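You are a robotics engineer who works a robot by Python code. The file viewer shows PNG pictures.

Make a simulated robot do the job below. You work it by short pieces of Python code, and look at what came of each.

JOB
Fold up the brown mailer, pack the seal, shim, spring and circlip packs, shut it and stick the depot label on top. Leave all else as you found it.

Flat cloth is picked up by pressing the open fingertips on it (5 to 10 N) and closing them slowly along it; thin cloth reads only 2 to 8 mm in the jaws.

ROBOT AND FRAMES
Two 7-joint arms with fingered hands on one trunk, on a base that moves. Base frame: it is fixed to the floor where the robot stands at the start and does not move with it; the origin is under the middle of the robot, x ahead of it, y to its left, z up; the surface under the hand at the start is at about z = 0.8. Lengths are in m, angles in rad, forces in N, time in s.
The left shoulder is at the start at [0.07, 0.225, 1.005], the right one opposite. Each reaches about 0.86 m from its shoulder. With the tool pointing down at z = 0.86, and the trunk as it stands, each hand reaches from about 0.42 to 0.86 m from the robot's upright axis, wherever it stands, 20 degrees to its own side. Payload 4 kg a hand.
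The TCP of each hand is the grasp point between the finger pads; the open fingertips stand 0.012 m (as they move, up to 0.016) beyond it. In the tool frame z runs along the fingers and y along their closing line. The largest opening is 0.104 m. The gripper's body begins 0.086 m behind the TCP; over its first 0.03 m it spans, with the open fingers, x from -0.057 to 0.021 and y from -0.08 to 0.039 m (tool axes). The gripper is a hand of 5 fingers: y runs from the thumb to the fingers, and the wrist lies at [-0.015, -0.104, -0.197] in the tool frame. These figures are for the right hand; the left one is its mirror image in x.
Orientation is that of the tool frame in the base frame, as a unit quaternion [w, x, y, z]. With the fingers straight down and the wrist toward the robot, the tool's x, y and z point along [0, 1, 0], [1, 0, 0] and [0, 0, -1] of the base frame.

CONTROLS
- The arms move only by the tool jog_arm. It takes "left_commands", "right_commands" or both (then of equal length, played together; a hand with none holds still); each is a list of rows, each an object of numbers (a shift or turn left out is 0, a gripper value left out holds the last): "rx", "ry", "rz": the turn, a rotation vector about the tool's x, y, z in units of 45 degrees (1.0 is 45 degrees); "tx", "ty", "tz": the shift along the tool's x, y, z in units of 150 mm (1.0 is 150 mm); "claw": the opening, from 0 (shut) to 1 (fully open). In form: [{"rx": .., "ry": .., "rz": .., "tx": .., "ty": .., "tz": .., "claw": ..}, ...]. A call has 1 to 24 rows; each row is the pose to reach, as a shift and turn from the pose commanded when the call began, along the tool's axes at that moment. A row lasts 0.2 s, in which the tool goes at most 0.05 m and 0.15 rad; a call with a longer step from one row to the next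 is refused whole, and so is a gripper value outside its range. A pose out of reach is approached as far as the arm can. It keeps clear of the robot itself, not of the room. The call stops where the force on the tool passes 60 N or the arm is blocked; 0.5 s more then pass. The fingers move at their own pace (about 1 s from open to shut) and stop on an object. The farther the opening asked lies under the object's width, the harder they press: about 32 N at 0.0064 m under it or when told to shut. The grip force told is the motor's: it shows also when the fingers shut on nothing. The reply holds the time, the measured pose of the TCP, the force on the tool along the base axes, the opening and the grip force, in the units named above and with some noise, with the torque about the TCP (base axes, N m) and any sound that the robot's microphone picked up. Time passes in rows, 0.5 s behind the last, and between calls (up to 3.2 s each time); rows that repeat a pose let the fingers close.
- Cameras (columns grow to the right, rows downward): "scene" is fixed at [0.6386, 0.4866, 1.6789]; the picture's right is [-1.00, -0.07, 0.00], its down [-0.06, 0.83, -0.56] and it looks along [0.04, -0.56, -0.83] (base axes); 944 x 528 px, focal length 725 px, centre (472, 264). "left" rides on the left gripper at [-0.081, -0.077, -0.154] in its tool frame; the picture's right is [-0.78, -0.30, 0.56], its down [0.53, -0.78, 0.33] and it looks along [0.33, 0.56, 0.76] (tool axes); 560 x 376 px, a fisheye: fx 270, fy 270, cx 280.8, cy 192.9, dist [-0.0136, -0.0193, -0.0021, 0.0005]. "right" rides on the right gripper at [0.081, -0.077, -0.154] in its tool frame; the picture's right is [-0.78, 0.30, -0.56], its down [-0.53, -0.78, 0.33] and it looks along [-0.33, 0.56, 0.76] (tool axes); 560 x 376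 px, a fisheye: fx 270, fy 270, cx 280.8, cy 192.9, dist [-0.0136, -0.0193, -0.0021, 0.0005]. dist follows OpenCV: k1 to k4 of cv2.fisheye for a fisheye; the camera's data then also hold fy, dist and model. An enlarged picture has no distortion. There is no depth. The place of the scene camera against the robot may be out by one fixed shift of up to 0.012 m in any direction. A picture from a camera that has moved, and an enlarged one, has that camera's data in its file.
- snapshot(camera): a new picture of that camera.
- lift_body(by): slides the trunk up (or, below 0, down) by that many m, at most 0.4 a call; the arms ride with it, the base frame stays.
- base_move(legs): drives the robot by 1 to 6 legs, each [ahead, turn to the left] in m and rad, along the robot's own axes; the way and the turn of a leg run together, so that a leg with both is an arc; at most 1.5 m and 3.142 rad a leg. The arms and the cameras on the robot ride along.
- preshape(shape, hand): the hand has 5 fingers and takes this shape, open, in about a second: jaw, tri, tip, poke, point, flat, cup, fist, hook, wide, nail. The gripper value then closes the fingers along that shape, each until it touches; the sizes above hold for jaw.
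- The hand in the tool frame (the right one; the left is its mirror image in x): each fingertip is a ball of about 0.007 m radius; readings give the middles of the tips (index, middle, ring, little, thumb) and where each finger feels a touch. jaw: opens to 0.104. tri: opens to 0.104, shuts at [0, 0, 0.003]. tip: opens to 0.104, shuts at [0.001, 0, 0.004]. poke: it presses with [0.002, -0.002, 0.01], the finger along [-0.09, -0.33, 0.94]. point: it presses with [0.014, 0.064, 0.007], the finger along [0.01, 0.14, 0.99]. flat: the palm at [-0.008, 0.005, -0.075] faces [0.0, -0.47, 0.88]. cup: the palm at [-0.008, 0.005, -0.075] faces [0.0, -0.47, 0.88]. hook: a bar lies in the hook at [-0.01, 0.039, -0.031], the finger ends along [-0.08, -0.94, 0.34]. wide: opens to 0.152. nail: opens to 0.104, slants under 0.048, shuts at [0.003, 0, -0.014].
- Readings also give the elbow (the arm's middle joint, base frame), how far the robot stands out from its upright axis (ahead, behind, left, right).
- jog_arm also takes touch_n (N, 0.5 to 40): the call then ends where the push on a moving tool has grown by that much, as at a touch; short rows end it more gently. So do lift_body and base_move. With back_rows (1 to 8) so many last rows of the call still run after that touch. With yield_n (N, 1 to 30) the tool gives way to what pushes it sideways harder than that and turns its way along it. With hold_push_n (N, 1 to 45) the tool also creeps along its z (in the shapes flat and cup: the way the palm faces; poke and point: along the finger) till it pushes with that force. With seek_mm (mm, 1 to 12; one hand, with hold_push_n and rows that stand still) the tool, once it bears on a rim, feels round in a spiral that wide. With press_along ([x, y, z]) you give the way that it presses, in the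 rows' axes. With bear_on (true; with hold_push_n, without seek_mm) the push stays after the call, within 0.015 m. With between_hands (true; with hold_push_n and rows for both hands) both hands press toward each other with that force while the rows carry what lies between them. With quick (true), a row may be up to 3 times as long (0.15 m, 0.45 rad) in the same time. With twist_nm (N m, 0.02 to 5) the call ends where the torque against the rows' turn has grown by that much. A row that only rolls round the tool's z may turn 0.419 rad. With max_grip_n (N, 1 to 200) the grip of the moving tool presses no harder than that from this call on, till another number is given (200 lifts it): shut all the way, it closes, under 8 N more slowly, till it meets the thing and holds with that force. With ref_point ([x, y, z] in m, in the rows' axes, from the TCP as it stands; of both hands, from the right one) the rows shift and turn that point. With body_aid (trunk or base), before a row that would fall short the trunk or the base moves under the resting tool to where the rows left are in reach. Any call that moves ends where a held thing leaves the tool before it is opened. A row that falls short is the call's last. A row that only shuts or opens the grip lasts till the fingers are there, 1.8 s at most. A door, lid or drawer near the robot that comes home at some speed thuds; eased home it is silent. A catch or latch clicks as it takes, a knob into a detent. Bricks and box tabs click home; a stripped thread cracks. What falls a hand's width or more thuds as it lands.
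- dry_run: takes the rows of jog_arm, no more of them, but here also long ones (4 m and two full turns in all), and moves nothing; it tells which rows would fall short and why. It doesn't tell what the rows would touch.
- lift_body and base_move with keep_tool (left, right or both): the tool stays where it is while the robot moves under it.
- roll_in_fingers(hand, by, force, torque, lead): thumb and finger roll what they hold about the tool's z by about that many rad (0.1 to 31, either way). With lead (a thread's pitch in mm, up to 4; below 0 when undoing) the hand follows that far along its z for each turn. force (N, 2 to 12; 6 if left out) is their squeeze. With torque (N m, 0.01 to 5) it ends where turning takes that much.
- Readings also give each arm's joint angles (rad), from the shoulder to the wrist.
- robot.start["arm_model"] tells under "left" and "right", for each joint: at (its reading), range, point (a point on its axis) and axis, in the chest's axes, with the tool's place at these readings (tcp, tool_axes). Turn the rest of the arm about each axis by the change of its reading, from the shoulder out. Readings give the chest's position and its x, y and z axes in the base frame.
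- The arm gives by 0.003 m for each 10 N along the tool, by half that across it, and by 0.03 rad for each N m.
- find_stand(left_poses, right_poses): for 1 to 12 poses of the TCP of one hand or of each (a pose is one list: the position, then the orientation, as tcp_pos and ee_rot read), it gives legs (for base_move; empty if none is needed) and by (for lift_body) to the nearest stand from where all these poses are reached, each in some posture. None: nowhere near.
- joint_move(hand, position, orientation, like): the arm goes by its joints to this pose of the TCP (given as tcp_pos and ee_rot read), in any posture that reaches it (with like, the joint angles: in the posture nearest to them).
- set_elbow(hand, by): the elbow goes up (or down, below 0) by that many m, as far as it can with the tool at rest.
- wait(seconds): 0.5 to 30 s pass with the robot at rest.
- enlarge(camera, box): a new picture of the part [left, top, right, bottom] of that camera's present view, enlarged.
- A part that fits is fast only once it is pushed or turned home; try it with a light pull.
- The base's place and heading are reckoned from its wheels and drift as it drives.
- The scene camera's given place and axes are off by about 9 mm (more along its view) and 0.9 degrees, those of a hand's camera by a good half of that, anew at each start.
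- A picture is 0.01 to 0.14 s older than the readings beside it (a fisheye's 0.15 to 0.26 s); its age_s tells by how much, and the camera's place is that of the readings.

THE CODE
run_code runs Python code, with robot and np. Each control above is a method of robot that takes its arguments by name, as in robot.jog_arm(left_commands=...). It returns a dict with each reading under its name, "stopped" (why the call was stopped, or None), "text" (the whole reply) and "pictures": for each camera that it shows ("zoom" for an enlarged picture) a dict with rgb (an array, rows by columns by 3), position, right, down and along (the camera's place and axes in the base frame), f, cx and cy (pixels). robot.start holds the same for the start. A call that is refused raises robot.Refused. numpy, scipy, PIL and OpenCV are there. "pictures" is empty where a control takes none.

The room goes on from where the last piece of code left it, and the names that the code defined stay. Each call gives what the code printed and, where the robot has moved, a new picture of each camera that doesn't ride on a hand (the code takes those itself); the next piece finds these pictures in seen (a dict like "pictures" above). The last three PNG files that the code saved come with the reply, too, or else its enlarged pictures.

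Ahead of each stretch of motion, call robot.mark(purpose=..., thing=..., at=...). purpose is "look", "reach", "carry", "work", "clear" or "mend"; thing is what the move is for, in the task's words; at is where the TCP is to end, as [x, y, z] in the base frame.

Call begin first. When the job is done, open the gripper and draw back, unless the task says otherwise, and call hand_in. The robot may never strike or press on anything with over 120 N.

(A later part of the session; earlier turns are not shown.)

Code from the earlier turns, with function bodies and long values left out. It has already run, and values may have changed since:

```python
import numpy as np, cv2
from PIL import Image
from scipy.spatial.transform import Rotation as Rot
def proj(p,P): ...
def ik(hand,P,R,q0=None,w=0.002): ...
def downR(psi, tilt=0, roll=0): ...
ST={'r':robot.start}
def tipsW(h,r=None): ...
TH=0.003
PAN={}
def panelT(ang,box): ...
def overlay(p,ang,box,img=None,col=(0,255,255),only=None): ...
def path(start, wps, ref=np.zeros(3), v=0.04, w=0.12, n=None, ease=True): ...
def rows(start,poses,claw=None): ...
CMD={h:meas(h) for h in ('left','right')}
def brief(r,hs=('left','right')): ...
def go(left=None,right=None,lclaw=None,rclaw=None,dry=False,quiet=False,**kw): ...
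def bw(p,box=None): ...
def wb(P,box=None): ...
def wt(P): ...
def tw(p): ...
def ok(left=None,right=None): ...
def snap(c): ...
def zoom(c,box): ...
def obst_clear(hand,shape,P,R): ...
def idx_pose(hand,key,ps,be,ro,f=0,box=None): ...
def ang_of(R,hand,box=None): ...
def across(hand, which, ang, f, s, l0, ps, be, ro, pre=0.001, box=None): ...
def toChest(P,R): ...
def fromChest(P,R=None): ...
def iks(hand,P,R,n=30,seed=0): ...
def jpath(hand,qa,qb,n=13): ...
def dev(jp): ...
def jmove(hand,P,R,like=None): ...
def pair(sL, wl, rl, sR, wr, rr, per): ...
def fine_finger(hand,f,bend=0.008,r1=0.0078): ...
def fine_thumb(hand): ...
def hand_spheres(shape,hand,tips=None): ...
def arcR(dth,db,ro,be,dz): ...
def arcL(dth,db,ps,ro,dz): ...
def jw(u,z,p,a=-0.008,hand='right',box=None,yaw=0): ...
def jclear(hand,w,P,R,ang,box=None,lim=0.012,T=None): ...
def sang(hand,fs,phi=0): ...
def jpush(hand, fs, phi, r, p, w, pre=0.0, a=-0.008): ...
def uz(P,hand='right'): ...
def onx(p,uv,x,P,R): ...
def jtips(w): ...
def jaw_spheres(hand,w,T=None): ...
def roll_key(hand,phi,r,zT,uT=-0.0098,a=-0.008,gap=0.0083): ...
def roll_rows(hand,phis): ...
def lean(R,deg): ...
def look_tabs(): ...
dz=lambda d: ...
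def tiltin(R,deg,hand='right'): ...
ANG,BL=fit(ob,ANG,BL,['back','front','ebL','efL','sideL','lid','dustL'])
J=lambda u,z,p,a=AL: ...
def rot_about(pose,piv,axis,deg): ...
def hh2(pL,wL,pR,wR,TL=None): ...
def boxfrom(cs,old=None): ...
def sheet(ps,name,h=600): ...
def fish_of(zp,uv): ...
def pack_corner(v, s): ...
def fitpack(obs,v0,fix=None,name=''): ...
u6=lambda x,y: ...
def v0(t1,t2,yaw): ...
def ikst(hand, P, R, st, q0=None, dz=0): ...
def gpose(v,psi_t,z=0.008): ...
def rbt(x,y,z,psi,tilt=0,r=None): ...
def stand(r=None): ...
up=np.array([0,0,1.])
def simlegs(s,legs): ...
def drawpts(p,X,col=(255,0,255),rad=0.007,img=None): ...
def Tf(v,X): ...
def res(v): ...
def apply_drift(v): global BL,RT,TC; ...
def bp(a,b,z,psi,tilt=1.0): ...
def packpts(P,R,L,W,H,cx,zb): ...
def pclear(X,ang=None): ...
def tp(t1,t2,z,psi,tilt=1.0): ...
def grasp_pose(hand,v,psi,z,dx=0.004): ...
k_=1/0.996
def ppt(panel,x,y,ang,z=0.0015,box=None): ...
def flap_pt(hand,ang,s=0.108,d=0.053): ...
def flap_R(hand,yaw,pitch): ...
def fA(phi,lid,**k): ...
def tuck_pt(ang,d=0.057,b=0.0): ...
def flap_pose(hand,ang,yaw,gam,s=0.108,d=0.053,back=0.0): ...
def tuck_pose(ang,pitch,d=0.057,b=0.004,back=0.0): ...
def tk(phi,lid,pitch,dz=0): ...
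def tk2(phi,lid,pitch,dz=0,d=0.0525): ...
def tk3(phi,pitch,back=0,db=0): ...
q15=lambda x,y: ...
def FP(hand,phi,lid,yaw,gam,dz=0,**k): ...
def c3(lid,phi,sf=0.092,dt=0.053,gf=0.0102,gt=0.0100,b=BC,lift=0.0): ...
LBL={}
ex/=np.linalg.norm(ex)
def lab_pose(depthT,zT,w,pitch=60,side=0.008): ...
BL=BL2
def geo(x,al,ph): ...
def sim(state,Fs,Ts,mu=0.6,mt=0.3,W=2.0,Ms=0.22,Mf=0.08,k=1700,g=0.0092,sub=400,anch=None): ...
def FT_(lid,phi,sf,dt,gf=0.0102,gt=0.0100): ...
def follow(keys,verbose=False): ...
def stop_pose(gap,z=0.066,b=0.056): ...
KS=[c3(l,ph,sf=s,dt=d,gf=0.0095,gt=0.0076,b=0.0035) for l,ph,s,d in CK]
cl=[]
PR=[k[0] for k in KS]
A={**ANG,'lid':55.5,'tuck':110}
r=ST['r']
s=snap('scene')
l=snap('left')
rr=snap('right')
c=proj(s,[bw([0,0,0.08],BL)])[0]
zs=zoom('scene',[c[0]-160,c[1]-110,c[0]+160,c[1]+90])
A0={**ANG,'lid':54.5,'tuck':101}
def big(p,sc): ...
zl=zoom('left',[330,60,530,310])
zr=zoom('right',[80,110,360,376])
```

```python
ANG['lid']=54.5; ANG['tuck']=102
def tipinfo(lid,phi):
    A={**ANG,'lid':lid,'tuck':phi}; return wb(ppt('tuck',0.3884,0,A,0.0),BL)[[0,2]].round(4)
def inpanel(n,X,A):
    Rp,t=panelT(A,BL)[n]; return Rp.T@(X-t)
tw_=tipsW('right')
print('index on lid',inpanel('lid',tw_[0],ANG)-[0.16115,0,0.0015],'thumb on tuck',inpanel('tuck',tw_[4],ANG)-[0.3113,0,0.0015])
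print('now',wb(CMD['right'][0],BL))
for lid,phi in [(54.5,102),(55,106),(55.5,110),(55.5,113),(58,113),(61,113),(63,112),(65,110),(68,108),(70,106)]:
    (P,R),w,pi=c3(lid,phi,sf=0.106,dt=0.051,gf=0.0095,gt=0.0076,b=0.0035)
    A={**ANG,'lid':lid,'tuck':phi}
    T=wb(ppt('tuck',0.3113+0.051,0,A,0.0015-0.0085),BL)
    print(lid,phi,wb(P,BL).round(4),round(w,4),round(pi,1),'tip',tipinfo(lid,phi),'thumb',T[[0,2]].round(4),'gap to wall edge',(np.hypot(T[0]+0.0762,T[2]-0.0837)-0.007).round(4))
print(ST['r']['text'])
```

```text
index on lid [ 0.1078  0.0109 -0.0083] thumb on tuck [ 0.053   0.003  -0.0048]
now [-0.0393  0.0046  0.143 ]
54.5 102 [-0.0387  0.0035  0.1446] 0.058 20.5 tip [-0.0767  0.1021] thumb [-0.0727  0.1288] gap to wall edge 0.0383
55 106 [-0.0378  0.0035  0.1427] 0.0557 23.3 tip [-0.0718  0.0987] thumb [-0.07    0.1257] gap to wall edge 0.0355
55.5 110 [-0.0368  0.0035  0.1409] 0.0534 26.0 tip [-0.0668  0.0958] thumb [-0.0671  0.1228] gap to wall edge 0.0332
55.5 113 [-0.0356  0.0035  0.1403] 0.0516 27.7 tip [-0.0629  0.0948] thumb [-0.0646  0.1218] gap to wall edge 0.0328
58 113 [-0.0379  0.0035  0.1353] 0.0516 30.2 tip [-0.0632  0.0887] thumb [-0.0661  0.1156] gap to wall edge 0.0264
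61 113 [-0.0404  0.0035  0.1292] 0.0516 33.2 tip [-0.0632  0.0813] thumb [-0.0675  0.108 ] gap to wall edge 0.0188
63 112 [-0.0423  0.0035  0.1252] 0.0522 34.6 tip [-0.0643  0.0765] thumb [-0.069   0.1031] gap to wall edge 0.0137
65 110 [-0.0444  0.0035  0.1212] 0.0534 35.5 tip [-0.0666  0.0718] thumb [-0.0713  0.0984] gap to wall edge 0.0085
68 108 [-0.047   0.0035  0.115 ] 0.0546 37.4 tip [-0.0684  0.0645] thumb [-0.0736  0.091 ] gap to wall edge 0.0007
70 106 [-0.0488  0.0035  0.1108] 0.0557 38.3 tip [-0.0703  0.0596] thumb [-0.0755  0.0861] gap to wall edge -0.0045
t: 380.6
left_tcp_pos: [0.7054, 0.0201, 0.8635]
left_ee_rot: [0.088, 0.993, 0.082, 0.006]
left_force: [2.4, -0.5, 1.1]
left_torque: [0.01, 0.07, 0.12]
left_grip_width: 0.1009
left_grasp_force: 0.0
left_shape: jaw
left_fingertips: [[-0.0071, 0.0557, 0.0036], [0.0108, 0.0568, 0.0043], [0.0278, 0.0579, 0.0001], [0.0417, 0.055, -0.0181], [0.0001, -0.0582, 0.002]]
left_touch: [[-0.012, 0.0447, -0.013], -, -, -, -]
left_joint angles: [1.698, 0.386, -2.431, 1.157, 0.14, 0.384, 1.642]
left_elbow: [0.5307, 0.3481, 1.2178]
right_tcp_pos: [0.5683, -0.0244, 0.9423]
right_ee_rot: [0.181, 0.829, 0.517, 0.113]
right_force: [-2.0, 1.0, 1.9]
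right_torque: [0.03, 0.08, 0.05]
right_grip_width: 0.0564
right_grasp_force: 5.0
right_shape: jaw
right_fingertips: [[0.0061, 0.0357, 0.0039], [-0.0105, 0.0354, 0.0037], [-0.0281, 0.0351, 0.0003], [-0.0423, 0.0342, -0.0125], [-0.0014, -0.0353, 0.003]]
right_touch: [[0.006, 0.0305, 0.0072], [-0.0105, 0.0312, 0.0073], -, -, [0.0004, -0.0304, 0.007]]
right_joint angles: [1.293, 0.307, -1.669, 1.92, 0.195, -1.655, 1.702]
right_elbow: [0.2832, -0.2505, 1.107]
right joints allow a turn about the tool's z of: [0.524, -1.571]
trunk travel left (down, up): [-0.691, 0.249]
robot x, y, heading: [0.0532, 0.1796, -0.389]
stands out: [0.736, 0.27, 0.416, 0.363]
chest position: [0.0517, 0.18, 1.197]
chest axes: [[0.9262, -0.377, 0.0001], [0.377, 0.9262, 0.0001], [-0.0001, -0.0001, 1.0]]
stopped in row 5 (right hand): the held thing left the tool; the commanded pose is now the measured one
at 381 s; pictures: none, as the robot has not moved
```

```python
kw3=dict(sf=0.1075,dt=0.052,gf=0.0090,gt=0.0072,b=0.004)
wp=[c3(55.5,110,**kw3)[0],c3(57.5,111,**kw3)[0]]
pR=path(CMD['right'],wp,v=0.012,w=0.06); print(len(pR), c3(57.5,111,**kw3)[1:], wb(wp[-1][0],BL))
robot.mark(purpose='work',thing='tuck flap of the mailer lid',at=[float(x) for x in wp[-1][0]])
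r=go(right=pR,rclaw=0.0510/0.104,max_grip_n=25); brief(r,('left',))
print(np.round([wb(x,BL) for x in tipsW('right')],4))
zl=zoom('left',[330,60,530,310]); zr=zoom('right',[80,110,360,376])
A0={**ANG,'lid':57.5,'tuck':111}
sheet([zl,zr],'a.png',h=800)
sheet([{'rgb':overlay(p,A0,BL,only=['lid','tuck','front'])} for p in (zl,zr)],'b.png',h=800)
```

```text
3 (np.float64(0.05201673283890686), np.float64(30.355075660743562)) [-0.039   0.004   0.1363]
t 381.9 stopped: None
  right tcp [ 0.5683 -0.0236  0.9346] F [-1.8, 0.0, 2.8] T [-0.05, 0.01, 0.04] w 0.0516 gf 4.9 err [-0.   1.4 -1. ] rot [-0.1 -0.   0.1] q [ 1.26  0.29 -1.73  1.92  0.05 -1.69  1.75]
  > left_touch: [[-0.0129, 0.0479, -0.0128], -, -, -, -]
  > right_touch: [[0.006, 0.0285, 0.0055], [-0.0108, 0.0291, 0.006], -, -, [0.0007, -0.0278, 0.0072]]
  > right joints allow a turn about the tool's z of: [1.222, -1.745]
t 381.9 stopped: None
  left tcp [0.7031 0.0198 0.8633] F [1.3, 0.1, -0.5] T [-0.02, -0.01, 0.0] w 0.1012 gf 0.1 err [ 0.2 -2.1  2.9] rot [-0.1  0.1  0.7] q [ 1.7   0.39 -2.43  1.16  0.14  0.39  1.64]
  > left_touch: [[-0.0129, 0.0479, -0.0128], -, -, -, -]
  > right_touch: [[0.006, 0.0285, 0.0055], [-0.0108, 0.0291, 0.006], -, -, [0.0007, -0.0278, 0.0072]]
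  > right joints allow a turn about the tool's z of: [1.222, -1.745]
[[-0.0082  0.0116  0.1496]
 [-0.0084 -0.0051  0.149 ]
 [-0.0116 -0.0217  0.1511]
 [-0.0171 -0.0365  0.1628]
 [-0.066   0.0039  0.1172]]
at 382 s; pictures: scene, a.png, b.png
```

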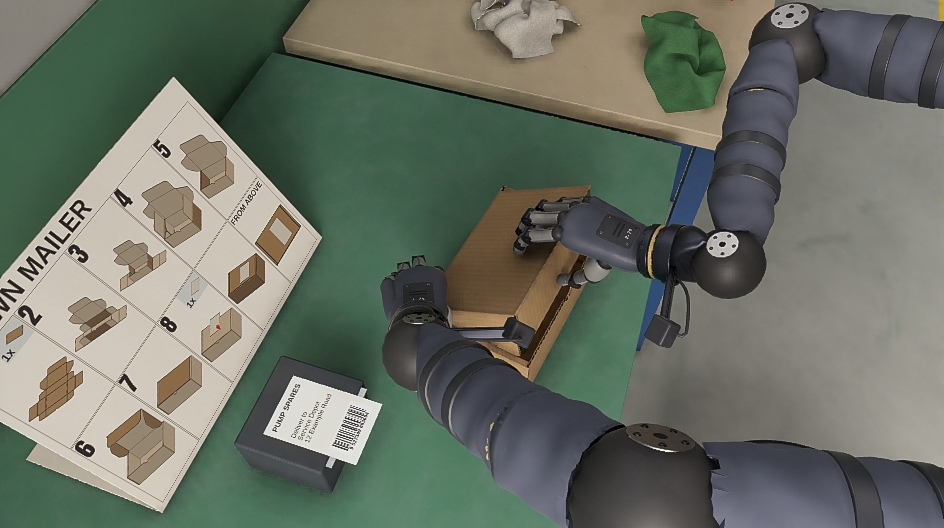

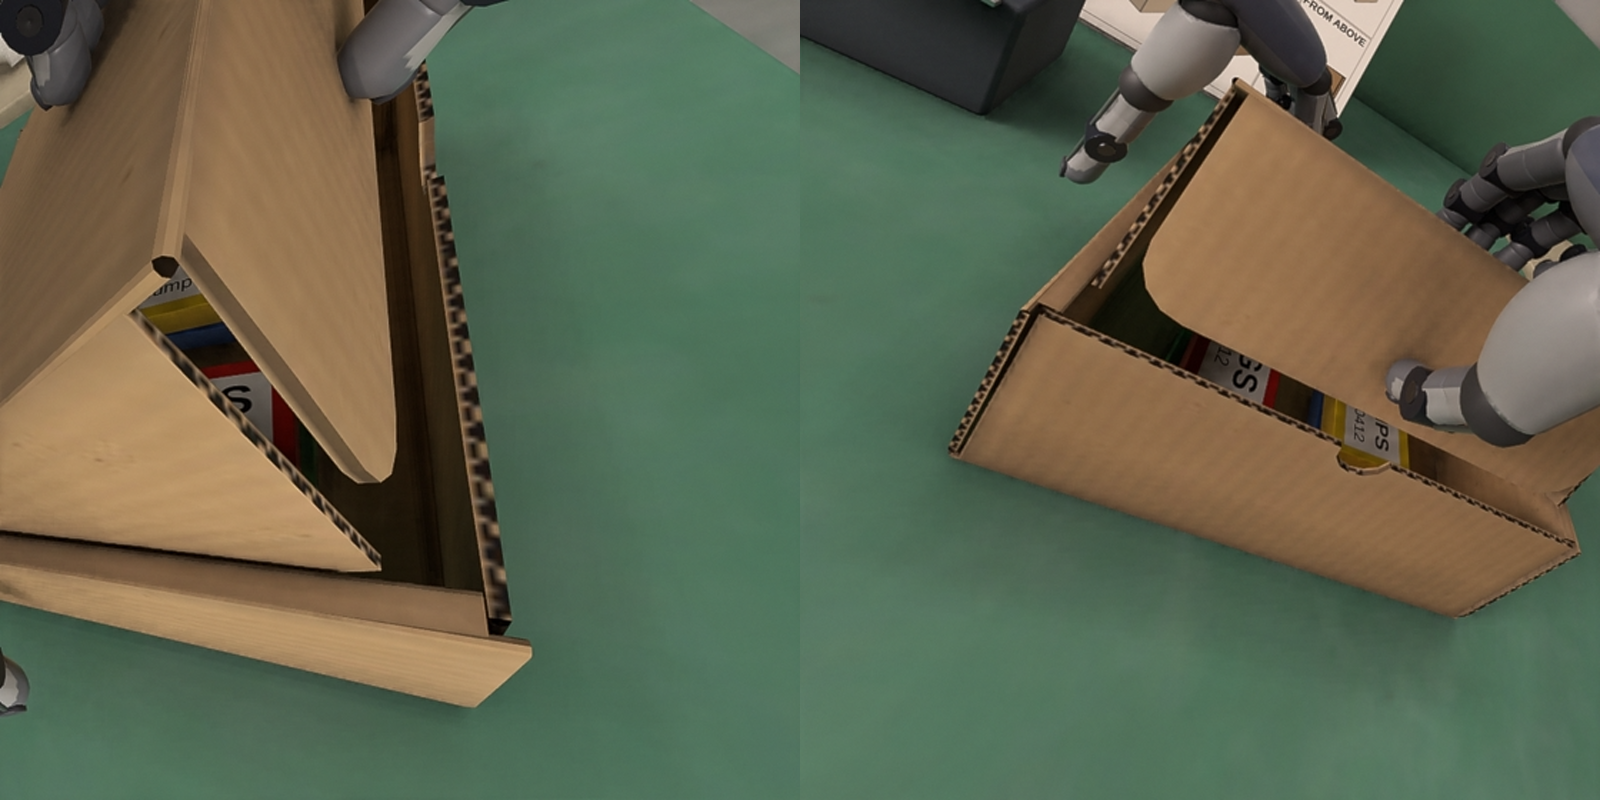

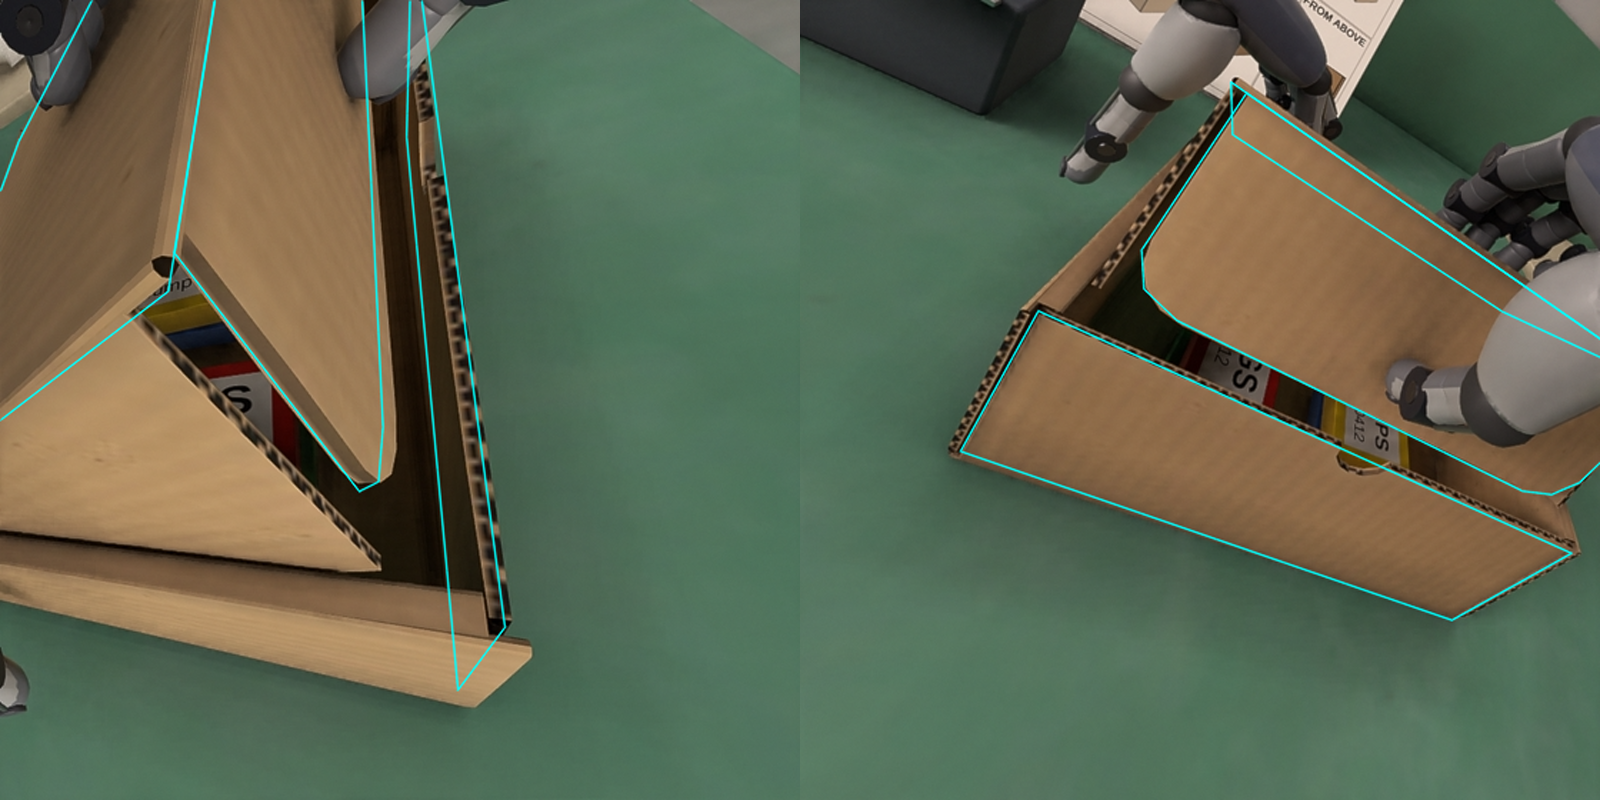

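```python
ANG['lid']=57.5; ANG['tuck']=111
def lidpush(lid,s,pitch,w,gap=0.0088,b=0.004):
    A={**ANG,'lid':lid}; F=ppt('lid',0.16115+s,b,A,0.0015-gap); R=BL['R']@downR(0,pitch)
    t=jtips(w)[0].copy(); t[0]=0; return F-R@t,R
p1=[c3(l,111,**kw3)[0] for l in (59.5,62,64.5,66.5)]
seq=[(67.5,0.1070,33.5,0.056),(69,0.1060,28,0.056),(71.5,0.1050,22,0.062),(75,0.1038,16,0.062),(79,0.1027,10.5,0.062),(83,0.1017,6,0.062),(86.5,0.1010,3,0.062),(89,0.1005,1,0.062)]
p2=[lidpush(*x) for x in seq]
cl=[0.051/0.104]*4+[x[3]/0.104 for x in seq]
print(jtips(0.051)[[0,4]])
for (P,R),c in zip(p1+p2,cl):
    T=jtips(c*0.104); print(wb(P,BL).round(4),'F',wb(P+R@T[0],BL)[[0,2]].round(4),'T',wb(P+R@T[4],BL)[[0,2]].round(4))
print(ok(right=p1+p2))
```

```text
[[ 0.006   0.0333  0.0035]
 [ 0.     -0.0335  0.0025]]
[-0.0408  0.004   0.1322] F [-0.0107  0.147 ] T [-0.0677  0.1121]
[-0.0427  0.004   0.127 ] F [-0.0134  0.1431] T [-0.0688  0.1058]
[-0.0444  0.004   0.1217] F [-0.0158  0.1391] T [-0.0695  0.0993]
[-0.0456  0.004   0.1174] F [-0.0177  0.1358] T [-0.0699  0.0942]
[-0.0496  0.004   0.1172] F [-0.0178  0.134 ] T [-0.0782  0.0952]
[-0.0513  0.004   0.1174] F [-0.0181  0.1312] T [-0.082   0.0983]
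[-0.0563  0.004   0.1153] F [-0.0191  0.1266] T [-0.0916  0.0984]
[-0.0585  0.004   0.1129] F [-0.0203  0.1203] T [-0.0953  0.0999]
[-0.0602  0.004   0.1095] F [-0.0214  0.1132] T [-0.0981  0.1   ]
[-0.0611  0.004   0.1054] F [-0.0222  0.1061] T [-0.0996  0.099 ]
[-0.0615  0.004   0.1013] F [-0.0226  0.0999] T [-0.1003  0.0968]
[-0.0615  0.004   0.0982] F [-0.0226  0.0955] T [-0.1004  0.0952]
True
at 382 s; pictures: scene
```

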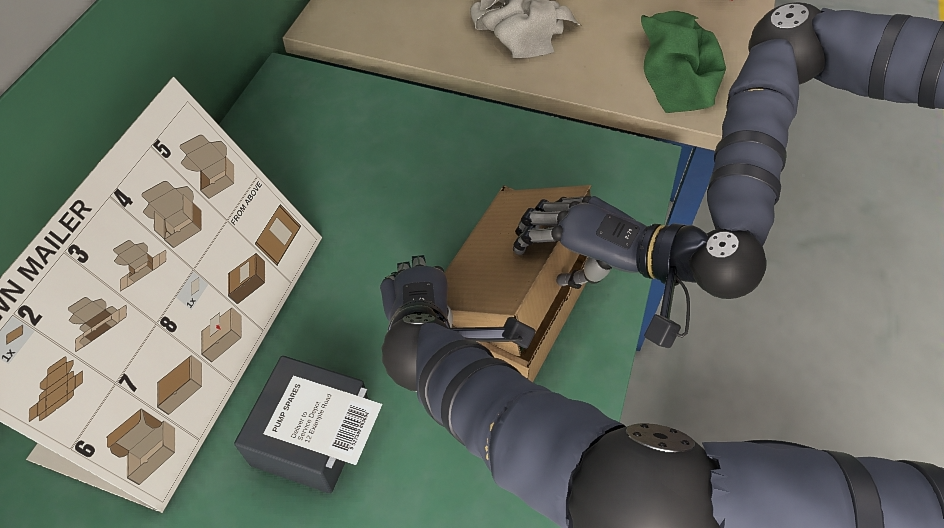

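```python
robot.mark(purpose='work',thing='mailer lid',at=[float(x) for x in p2[-1][0]])
r=go(right=p1+p2,rclaw=cl,touch_n=12); brief(r,('left',))
print(np.round([wb(x,BL) for x in tipsW('right')],4))
zl=zoom('left',[330,60,530,310]); zr=zoom('right',[80,110,360,376]); zs=zoom('scene',[380,150,700,400])
sheet([zl,zr],'a.png',h=800); sheet([zs],'b.png',h=800)
```

```text
t 384.8 stopped: None
  right tcp [ 0.5487 -0.0152  0.8977] F [1.0, -1.5, 3.3] T [-0.08, -0.09, 0.0] w 0.063 gf 0.1 err [ 0.5 -0.2  0.2] rot [-0.3 -0.5 -0. ] q [ 1.24  0.31 -1.52  1.79  0.58 -1.57  1.55]
  > left_touch: [[-0.0124, 0.0459, -0.0134], -, -, -, -]
  > right_touch: [-, [-0.0096, 0.0395, 0.0123], -, -, -]
  > right joints allow a turn about the tool's z of: [1.745, -3.84]
t 384.8 stopped: None
  left tcp [0.7035 0.0193 0.8631] F [0.6, 0.2, -1.2] T [-0.05, -0.01, 0.05] w 0.1009 gf 0.1 err [ 0.6 -2.6  2.7] rot [-0.3  0.2  0.4] q [ 1.7   0.39 -2.43  1.16  0.14  0.39  1.64]
  > left_touch: [[-0.0124, 0.0459, -0.0134], -, -, -, -]
  > right_touch: [-, [-0.0096, 0.0395, 0.0123], -, -, -]
  > right joints allow a turn about the tool's z of: [1.745, -3.84]
[[-0.023   0.0101  0.0961]
 [-0.0208 -0.0067  0.0957]
 [-0.0228 -0.0228  0.0989]
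 [-0.0255 -0.0382  0.1118]
 [-0.0988  0.0031  0.094 ]]
at 385 s; pictures: scene, a.png, b.png
```

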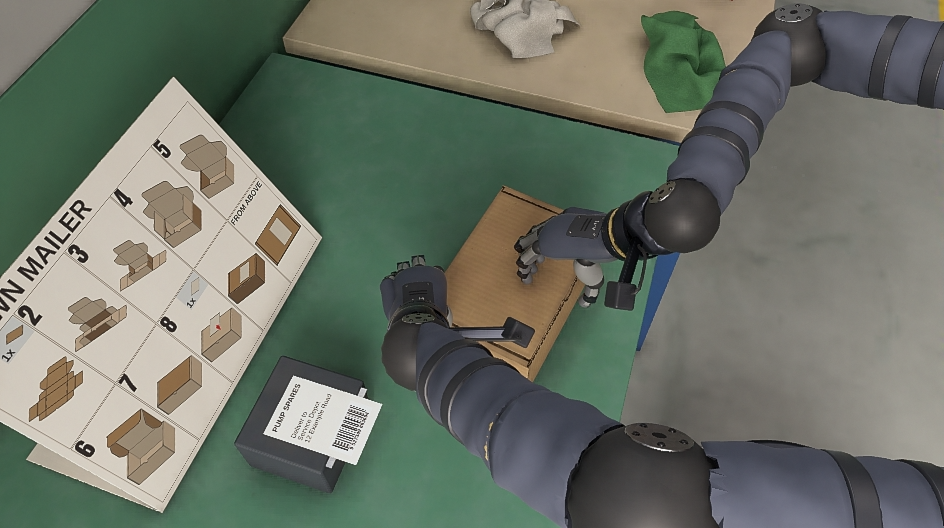

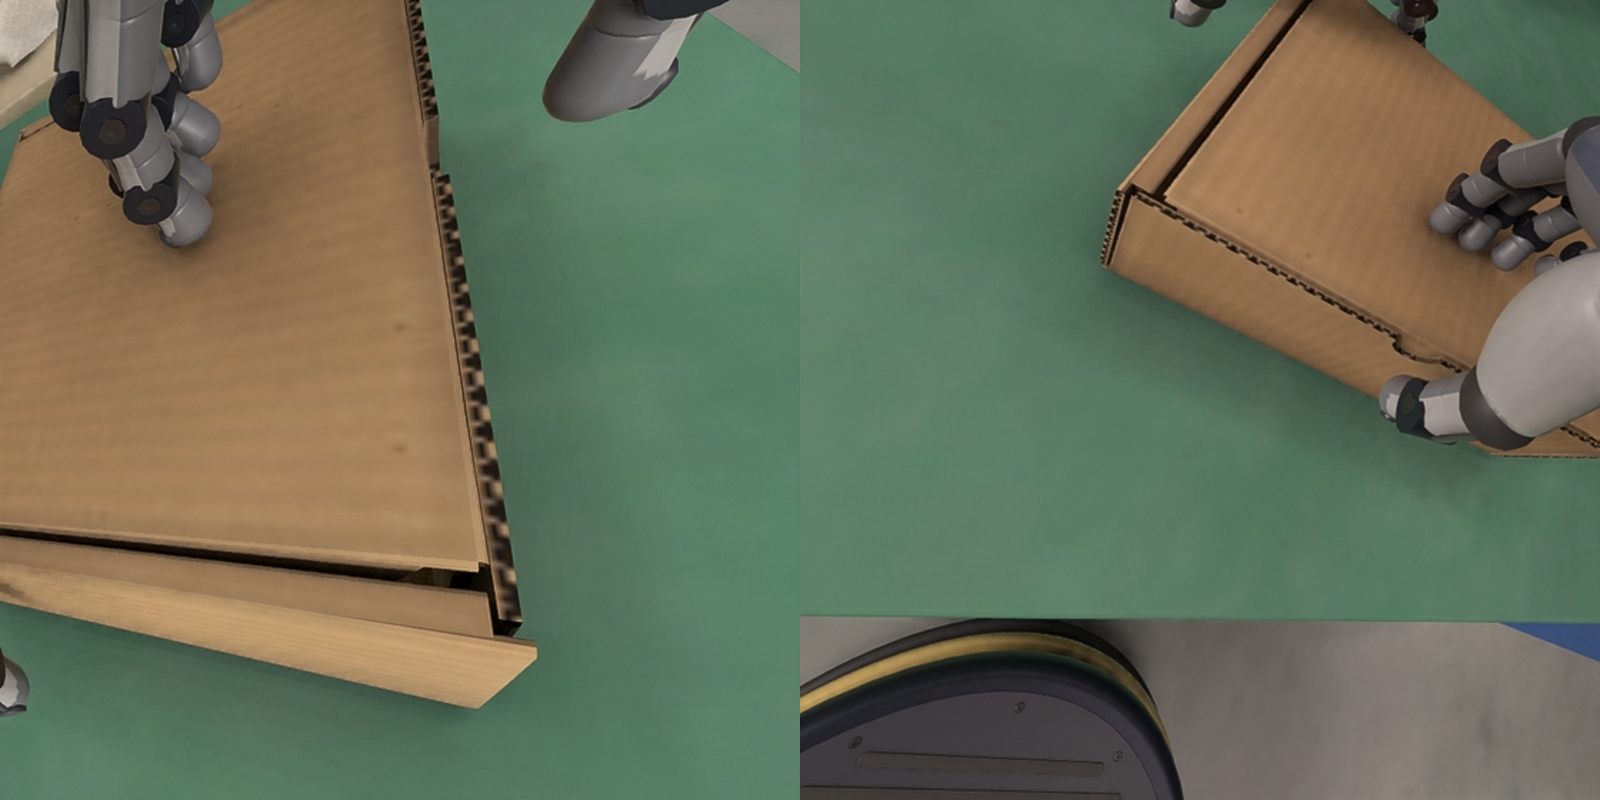

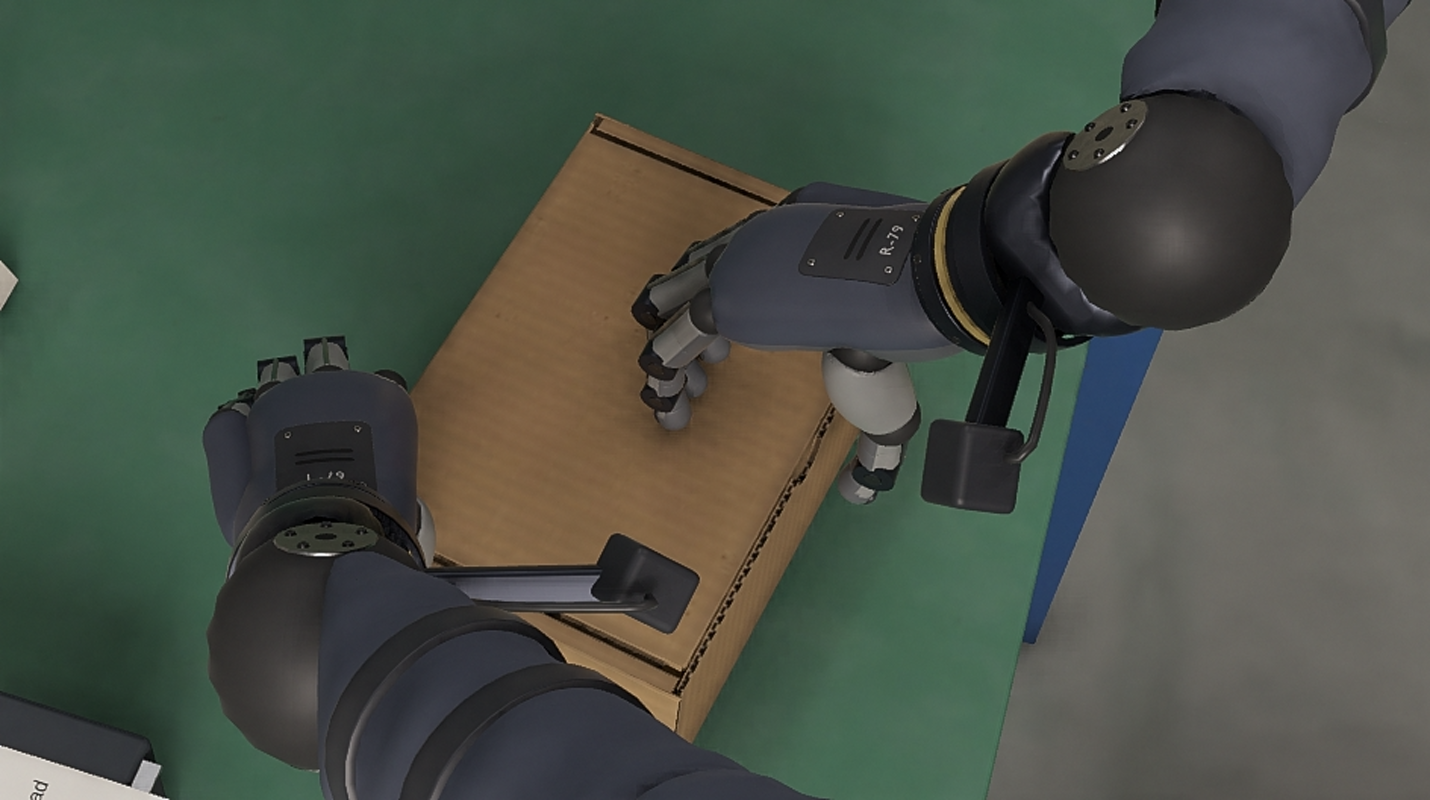

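```python
robot.mark(purpose='work',thing='mailer lid',at=[float(x) for x in CMD['right'][0]-up*0.005])
P,R=CMD['right']
r=go(right=[(P-up*d,R) for d in (0.002,0.004,0.0055,0.007,0.008)],touch_n=6)
print(np.round([wb(x,BL) for x in tipsW('right')],4))
zl=zoom('left',[330,60,530,310]); zr=zoom('right',[80,110,360,376])
sheet([zl,zr],'a.png',h=800)
```

```text
t 386.4 stopped: stopped in row 5 (right hand): the force on the tool changed by as much as was asked; the commanded pose now lies on the row's line, as far along as the tool got
  right tcp [ 0.5482 -0.0145  0.8947] F [0.1, -0.1, 2.0] T [-0.07, -0.07, 0.03] w 0.0621 gf 0.0 err [0. 0. 0.] rot [0. 0. 0.] q [ 1.23  0.31 -1.53  1.79  0.57 -1.56  1.55]
  > left_touch: [[-0.0118, 0.0455, -0.0129], -, -, -, -]
  > right_touch: [-, [-0.0077, 0.0365, 0.0121], -, -, -]
  > right joints allow a turn about the tool's z of: [1.745, -3.84]
  > stopped in row 5 (right hand): the force on the tool changed by as much as was asked; the commanded pose now lies on the row's line, as far along as the tool got
[[-0.0238  0.0106  0.0933]
 [-0.0239 -0.0064  0.0919]
 [-0.0235 -0.0223  0.0959]
 [-0.0261 -0.0377  0.1088]
 [-0.0995  0.0034  0.091 ]]
at 386 s; pictures: scene, a.png
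```

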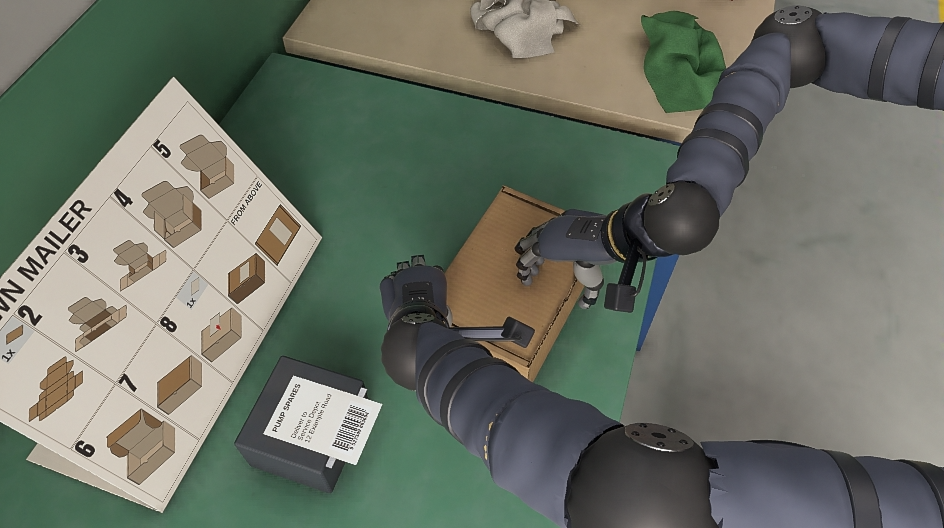

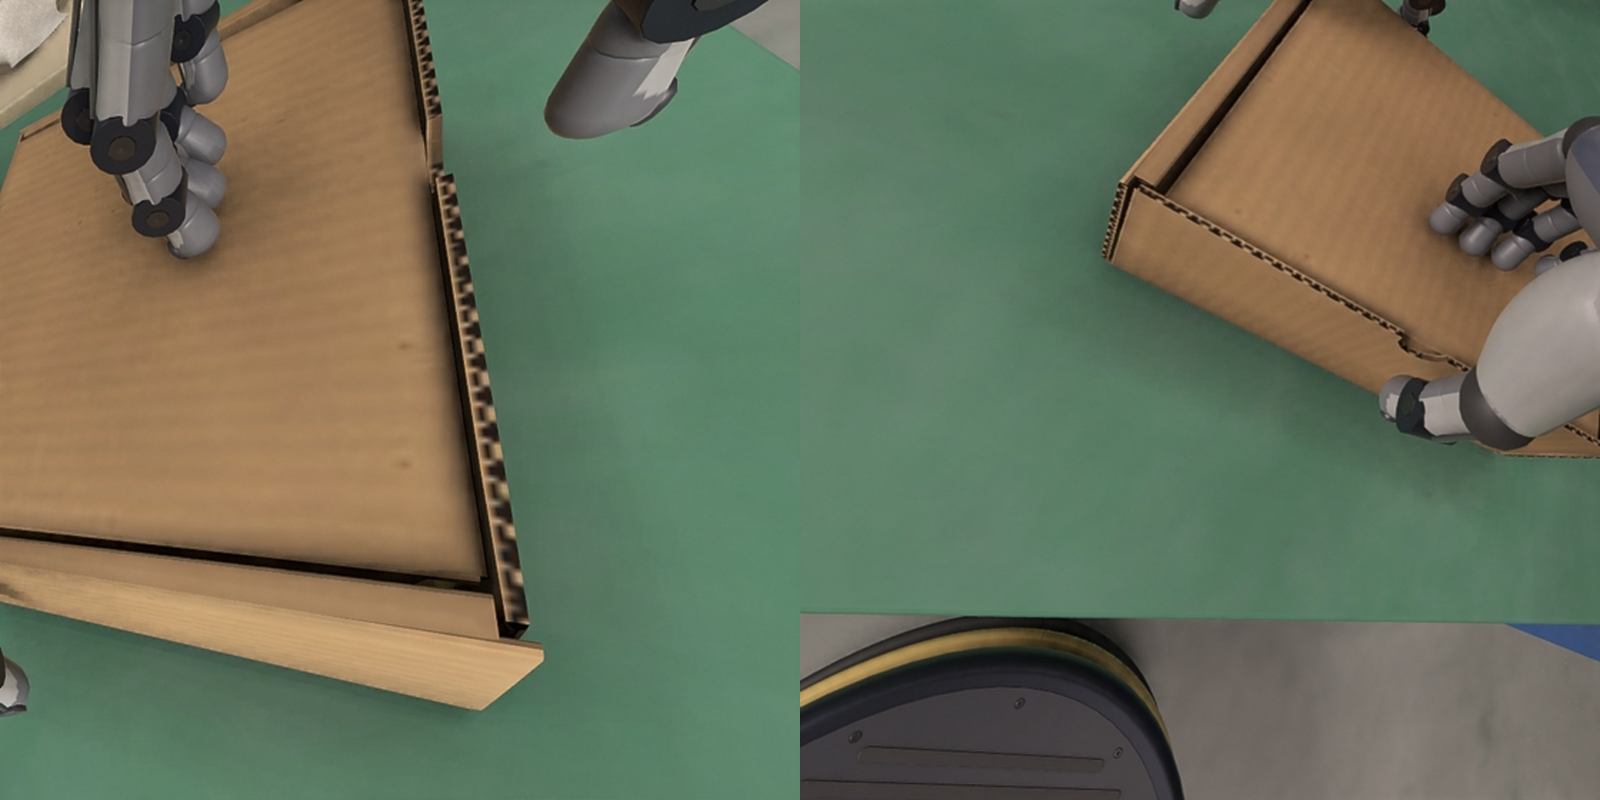

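```python
ANG['lid']=91; ANG['tuck']=90
PL,RL=CMD['left']; print('L now',wt(PL),Rot.from_matrix(RL@np.array([[0,1,0],[1,0,0],[0,0,-1.]]).T).as_euler('ZYX',degrees=True))
preLab=lab_pose(-0.035,-0.012,0.02); print('preLab',wt(preLab[0]),wb(preLab[0],BL))
ea=BL['R'][:,0]; eb=BL['R'][:,1]
wpL=[(PL+ea*0.010+eb*0.004+up*0.012,RL),(PL+ea*0.012+eb*0.03+up*0.06,RL),
     (tw([0.215,0.57,0.135]),downR(-48,22)),(tw([0.215,0.635,0.105]),downR(-22,52)),preLab]
pL=path(CMD['left'],wpL,v=0.04,w=0.125); print(len(pL))
wL=np.r_[[0.10]*4,np.linspace(0.10,0.02,8),[0.02]*30][:len(pL)]
q=np.array(ST['r']['left_joint angles'])
for p,w in zip(pL,wL):
    q,e,m=ik('left',*toChest(*p),q0=q)
    print(wt(p[0]).round(3),q.round(2),round(e,4),round(m,2),jclear('left',w,*p,ANG))
r=go(left=pL,dry=True)
```

```text
L now [0.2558 0.4662 0.0611] [-81.4558 -10.      -0.    ]
preLab [0.2455 0.6433 0.0786] [0.0151 0.2774 0.0786]
17
[0.261 0.467 0.066] [ 1.38  0.54 -1.76  1.13 -0.99  0.56  2.31] 0.0 0.69 {'back': 'index 5', 'lid': 'index 5'}
[0.27  0.47  0.082] [ 1.33  0.54 -1.59  1.1  -1.14  0.66  2.36] 0.0 0.64 {}
[0.274 0.487 0.115] [ 1.39  0.59 -1.59  1.13 -1.12  0.71  2.37] 0.0 0.63 {}
[0.269 0.504 0.125] [ 1.47  0.67 -1.72  1.26 -1.09  0.59  2.47] 0.0 0.54 {}
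[0.257 0.52  0.129] [ 1.75  0.69 -2.19  1.43 -0.73  0.26  2.41] 0.0 0.37 {}
[0.242 0.536 0.132] [ 1.91  0.69 -2.45  1.59  0.29  0.03  1.55] 0.0 0.12 {}
[0.227 0.551 0.134] [ 1.19  0.96 -1.4   1.73  1.05 -0.52  0.32] 0.0001 0.78 {}
[0.217 0.565 0.135] [ 0.8   0.93 -0.93  1.84  0.82 -0.69  0.39] 0.0 0.68 {}
[0.213 0.579 0.135] [ 0.62  0.92 -0.77  1.91  0.61 -0.7   0.51] 0.0 0.61 {}
[0.21  0.593 0.132] [ 0.47  0.92 -0.66  1.96  0.38 -0.65  0.66] 0.0 0.55 {}
[0.209 0.608 0.128] [ 0.32  0.88 -0.55  1.99  0.13 -0.61  0.79] 0.0 0.53 {}
[0.208 0.621 0.121] [ 0.18  0.8  -0.45  1.99 -0.11 -0.57  0.91] 0.0 0.53 {}
[0.21  0.63  0.114] [ 0.08  0.69 -0.35  1.96 -0.36 -0.51  1.01] 0.0 0.56 {}
[0.215 0.635 0.105] [ 0.02  0.55 -0.29  1.9  -0.67 -0.45  1.18] 0.0 0.61 {}
[0.229 0.639 0.092] [ 0.02  0.43 -0.26  1.79 -1.02 -0.39  1.41] 0.0 0.72 {}
[0.241 0.642 0.082] [ 0.06  0.44 -0.32  1.7  -1.29 -0.45  1.7 ] 0.0 0.81 {'ob1': 'middle 15'}
[0.245 0.643 0.079] [ 0.09  0.48 -0.38  1.67 -1.35 -0.51  1.8 ] 0.0 0.85 {'ob1': 'middle 10'}
dry N=17: every row is in reach
left fingertips at the last pose, as now bent (base frame): [[0.767, 0.181, 0.927], [0.772, 0.197, 0.927], [0.774, 0.214, 0.93], [0.761, 0.232, 0.936], [0.712, 0.202, 0.829]]
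at 386 s; pictures: scene
```

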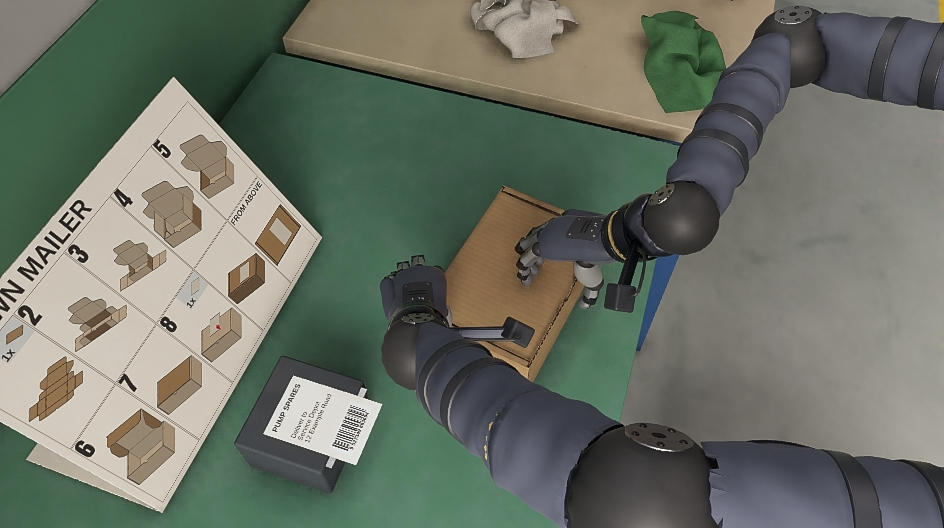

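```python
zs=zoom('scene',[220,340,400,500]); zl=zoom('left',[60,250,300,376])
def drawpts(p,P,col=(255,0,0),closed=True,img=None):
    img=np.ascontiguousarray(np.asarray(p['rgb']).astype(np.uint8)) if img is None else img
    uv=proj(p,np.array(P)); cv2.polylines(img,[np.round(uv*16).astype(np.int32)],closed,col,1,cv2.LINE_AA,4); return img
Lc=[LBL[k] for k in ('FL','BL','BR','FR')]
zl=zoom('left',[430,90,560,280])
sheet([{'rgb':drawpts(zs,Lc)},{'rgb':drawpts(zl,Lc)}],'a.png',h=750)
gLab=lab_pose(0.020,-0.014,0.02)
over=bp(-0.0375,-0.012,0.125,0,60)
chain=[pL[i] for i in (1,3,5,7,9,11,13,15,16)]+[gLab,(gLab[0]+up*0.02-ex*0.03,gLab[1]),(gLab[0]+up*0.07-ex*0.10,gLab[1]),(over[0]+up*0.03,over[1]),over,bp(-0.0375,-0.012,0.105,0,50),bp(-0.11,-0.012,0.105,0,50)]
r=robot.dry_run(left_commands=rows(CMD['left'],chain)); print(r['text'])
PR,RR_=CMD['right']
waitR=bp(0.03,-0.09,0.155,90,0)
pR=path(CMD['right'],[(PR+up*0.018,RR_),bp(-0.04,-0.03,0.145,25,0),waitR],v=0.04,w=0.125); print(len(pR))
r=go(left=pL,right=pR,dry=True)
for i in range(max(len(pL),len(pR))): print(i,hh2(pL[min(i,len(pL)-1)],wL[min(i,len(pL)-1)],pR[min(i,len(pR)-1)],0.05),end=' | ')
```

```text
every row is in reach
left fingertips at the last pose, as now bent (base frame): [[0.532, -0.033, 0.948], [0.54, -0.018, 0.949], [0.545, -0.002, 0.952], [0.537, 0.018, 0.961], [0.467, 0.005, 0.862]]
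16
dry N=17: every row is in reach
left fingertips at the last pose, as now bent (base frame): [[0.767, 0.181, 0.927], [0.772, 0.197, 0.927], [0.774, 0.214, 0.93], [0.761, 0.232, 0.936], [0.712, 0.202, 0.829]]
right fingertips at the last pose, as now bent (base frame): [[0.6, -0.104, 0.949], [0.615, -0.112, 0.948], [0.63, -0.119, 0.952], [0.642, -0.127, 0.964], [0.572, -0.175, 0.95]]
0 cam-cam 73 | 1 cam-cam 83 | 2 cam-cam 101 | 3 cam-cam 118 | 4 cam-cam 131 | 5 index-index 145 | 6 index-index 159 | 7 index-index 177 | 8 index-index 197 | 9 index-index 218 | 10 index-index 239 | 11 index-index 260 | 12 cam-index 272 | 13 cam-index 270 | 14 cam-index 263 | 15 cam-index 257 | 16 cam-index 256 |
at 386 s; pictures: scene
```

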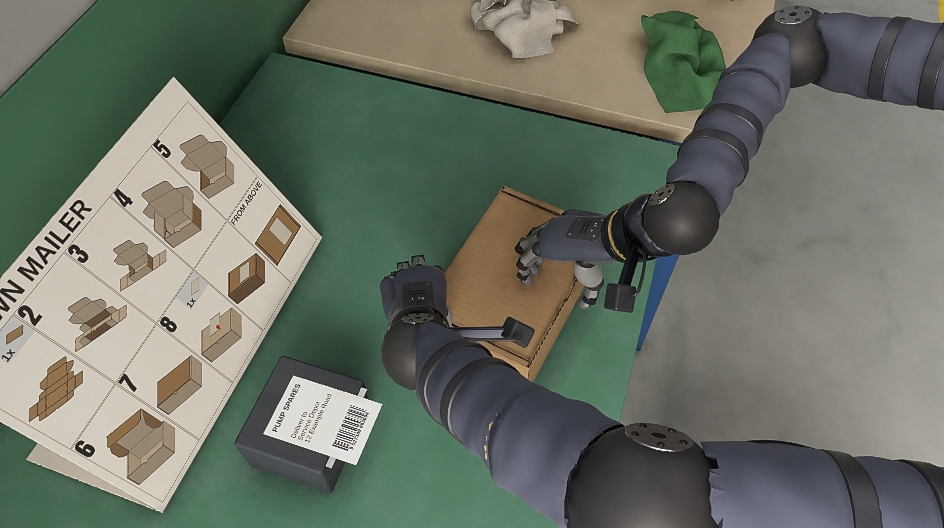

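View a.png

```text
The path a.png is not an absolute path, it should start with `/`. Maybe you meant /a.png?
```

```python
import os; print(os.getcwd())
sheet([{'rgb':drawpts(zs,Lc)},{'rgb':drawpts(zl,Lc)}],'lab_overlay.png',h=750)
```

```text
/workdir/runs/start0
at 386 s; pictures: none, as the robot has not moved
```

View /workdir/runs/start0/lab_overlay.png

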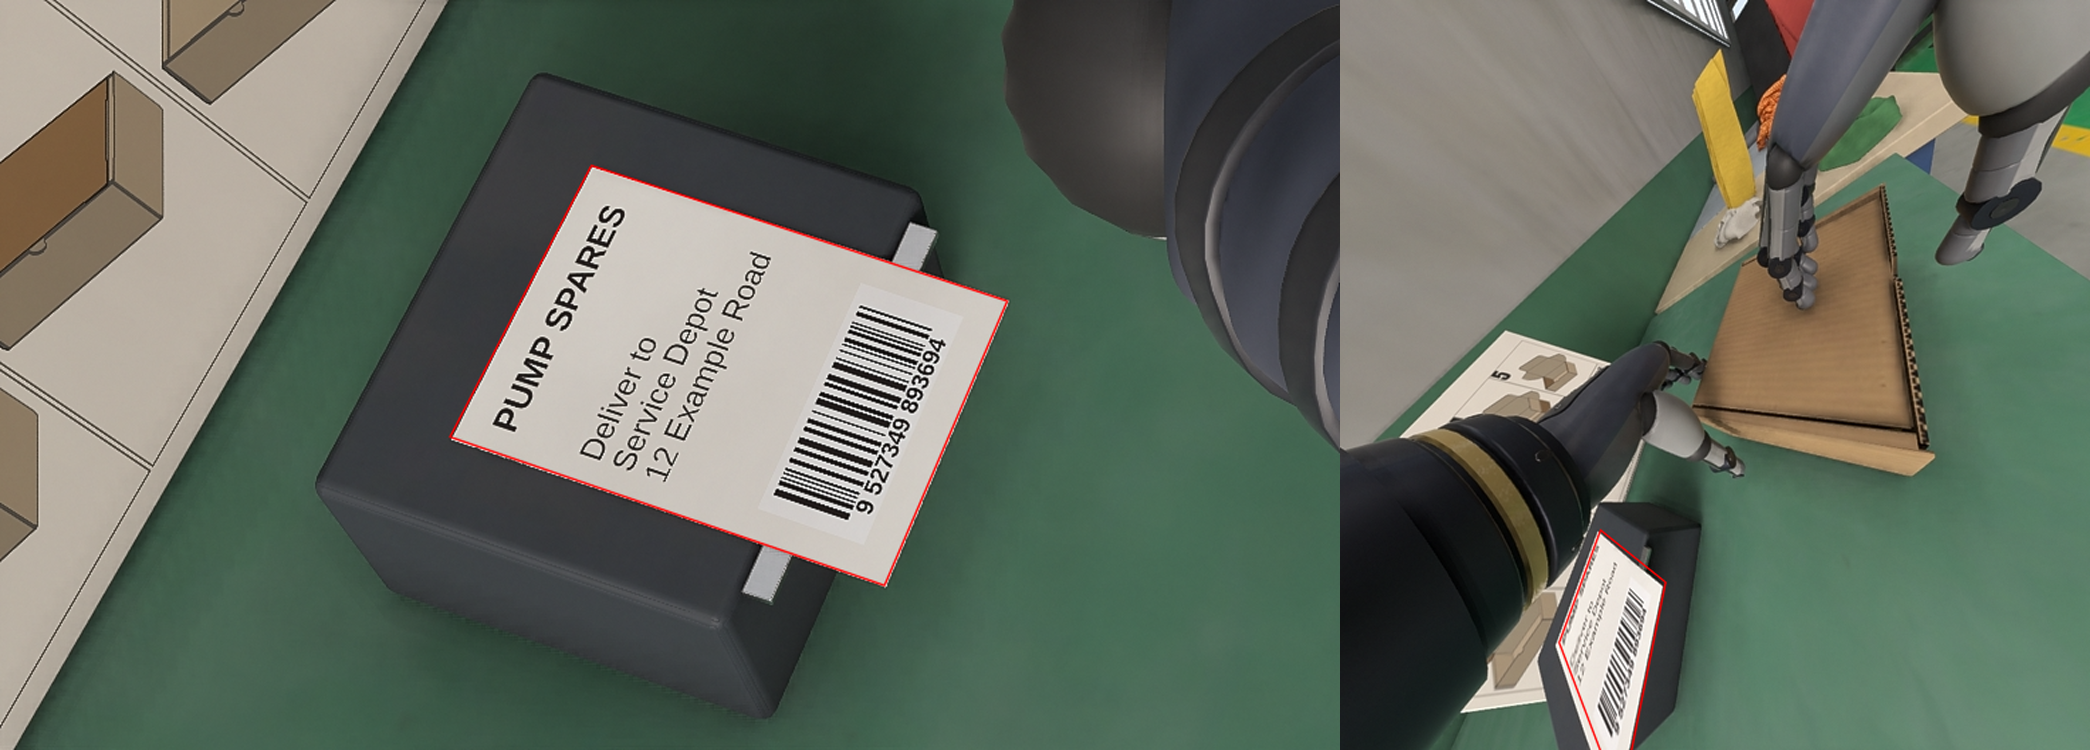

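```python
robot.mark(purpose='reach',thing='depot label',at=[float(x) for x in preLab[0]])
lc=[0.10/0.104]*4+[0.02/0.104]*(len(pL)-4)
lc=[w/0.104 for w in np.r_[[0.101]*4,np.linspace(0.09,0.02,6),[0.02]*30][:len(pL)]]
r=go(left=pL,right=pR,lclaw=lc,rclaw=[0.062/0.104]*3+[0.04/0.104]*(len(pL)-3))
print(r['left_elbow'])
l=snap('left'); rr=snap('right'); zs=zoom('scene',[200,150,660,500])
sheet([l,rr],'a.png',h=560); sheet([zs],'b.png',h=800)
```

```text
t 390.5 stopped: None
  left tcp [0.7366 0.1943 0.8776] F [0.0, -0.2, 0.5] T [-0.01, 0.0, 0.01] w 0.0192 gf 0.1 err [-2.  -1.3 -0.3] rot [-0.  -0.   0.6] q [ 1.14  0.83 -2.02  1.67 -0.8  -1.38  2.33]
  right tcp [ 0.5891 -0.1395  0.9528] F [-0.3, -0.7, -0.1] T [-0.01, 0.0, 0.0] w 0.0394 gf 0.1 err [ 0.9  0.4 -1.5] rot [ 0.2  0.5 -0.4] q [ 1.33  0.49 -1.29  1.16  1.82 -1.23 -0.93]
  > left joints allow a turn about the tool's z of: [2.094, -3.142]
  > right joints allow a turn about the tool's z of: [3.665, -0.873]
[0.4862, 0.4969, 1.0955]
at 390 s; pictures: scene, a.png, b.png
```

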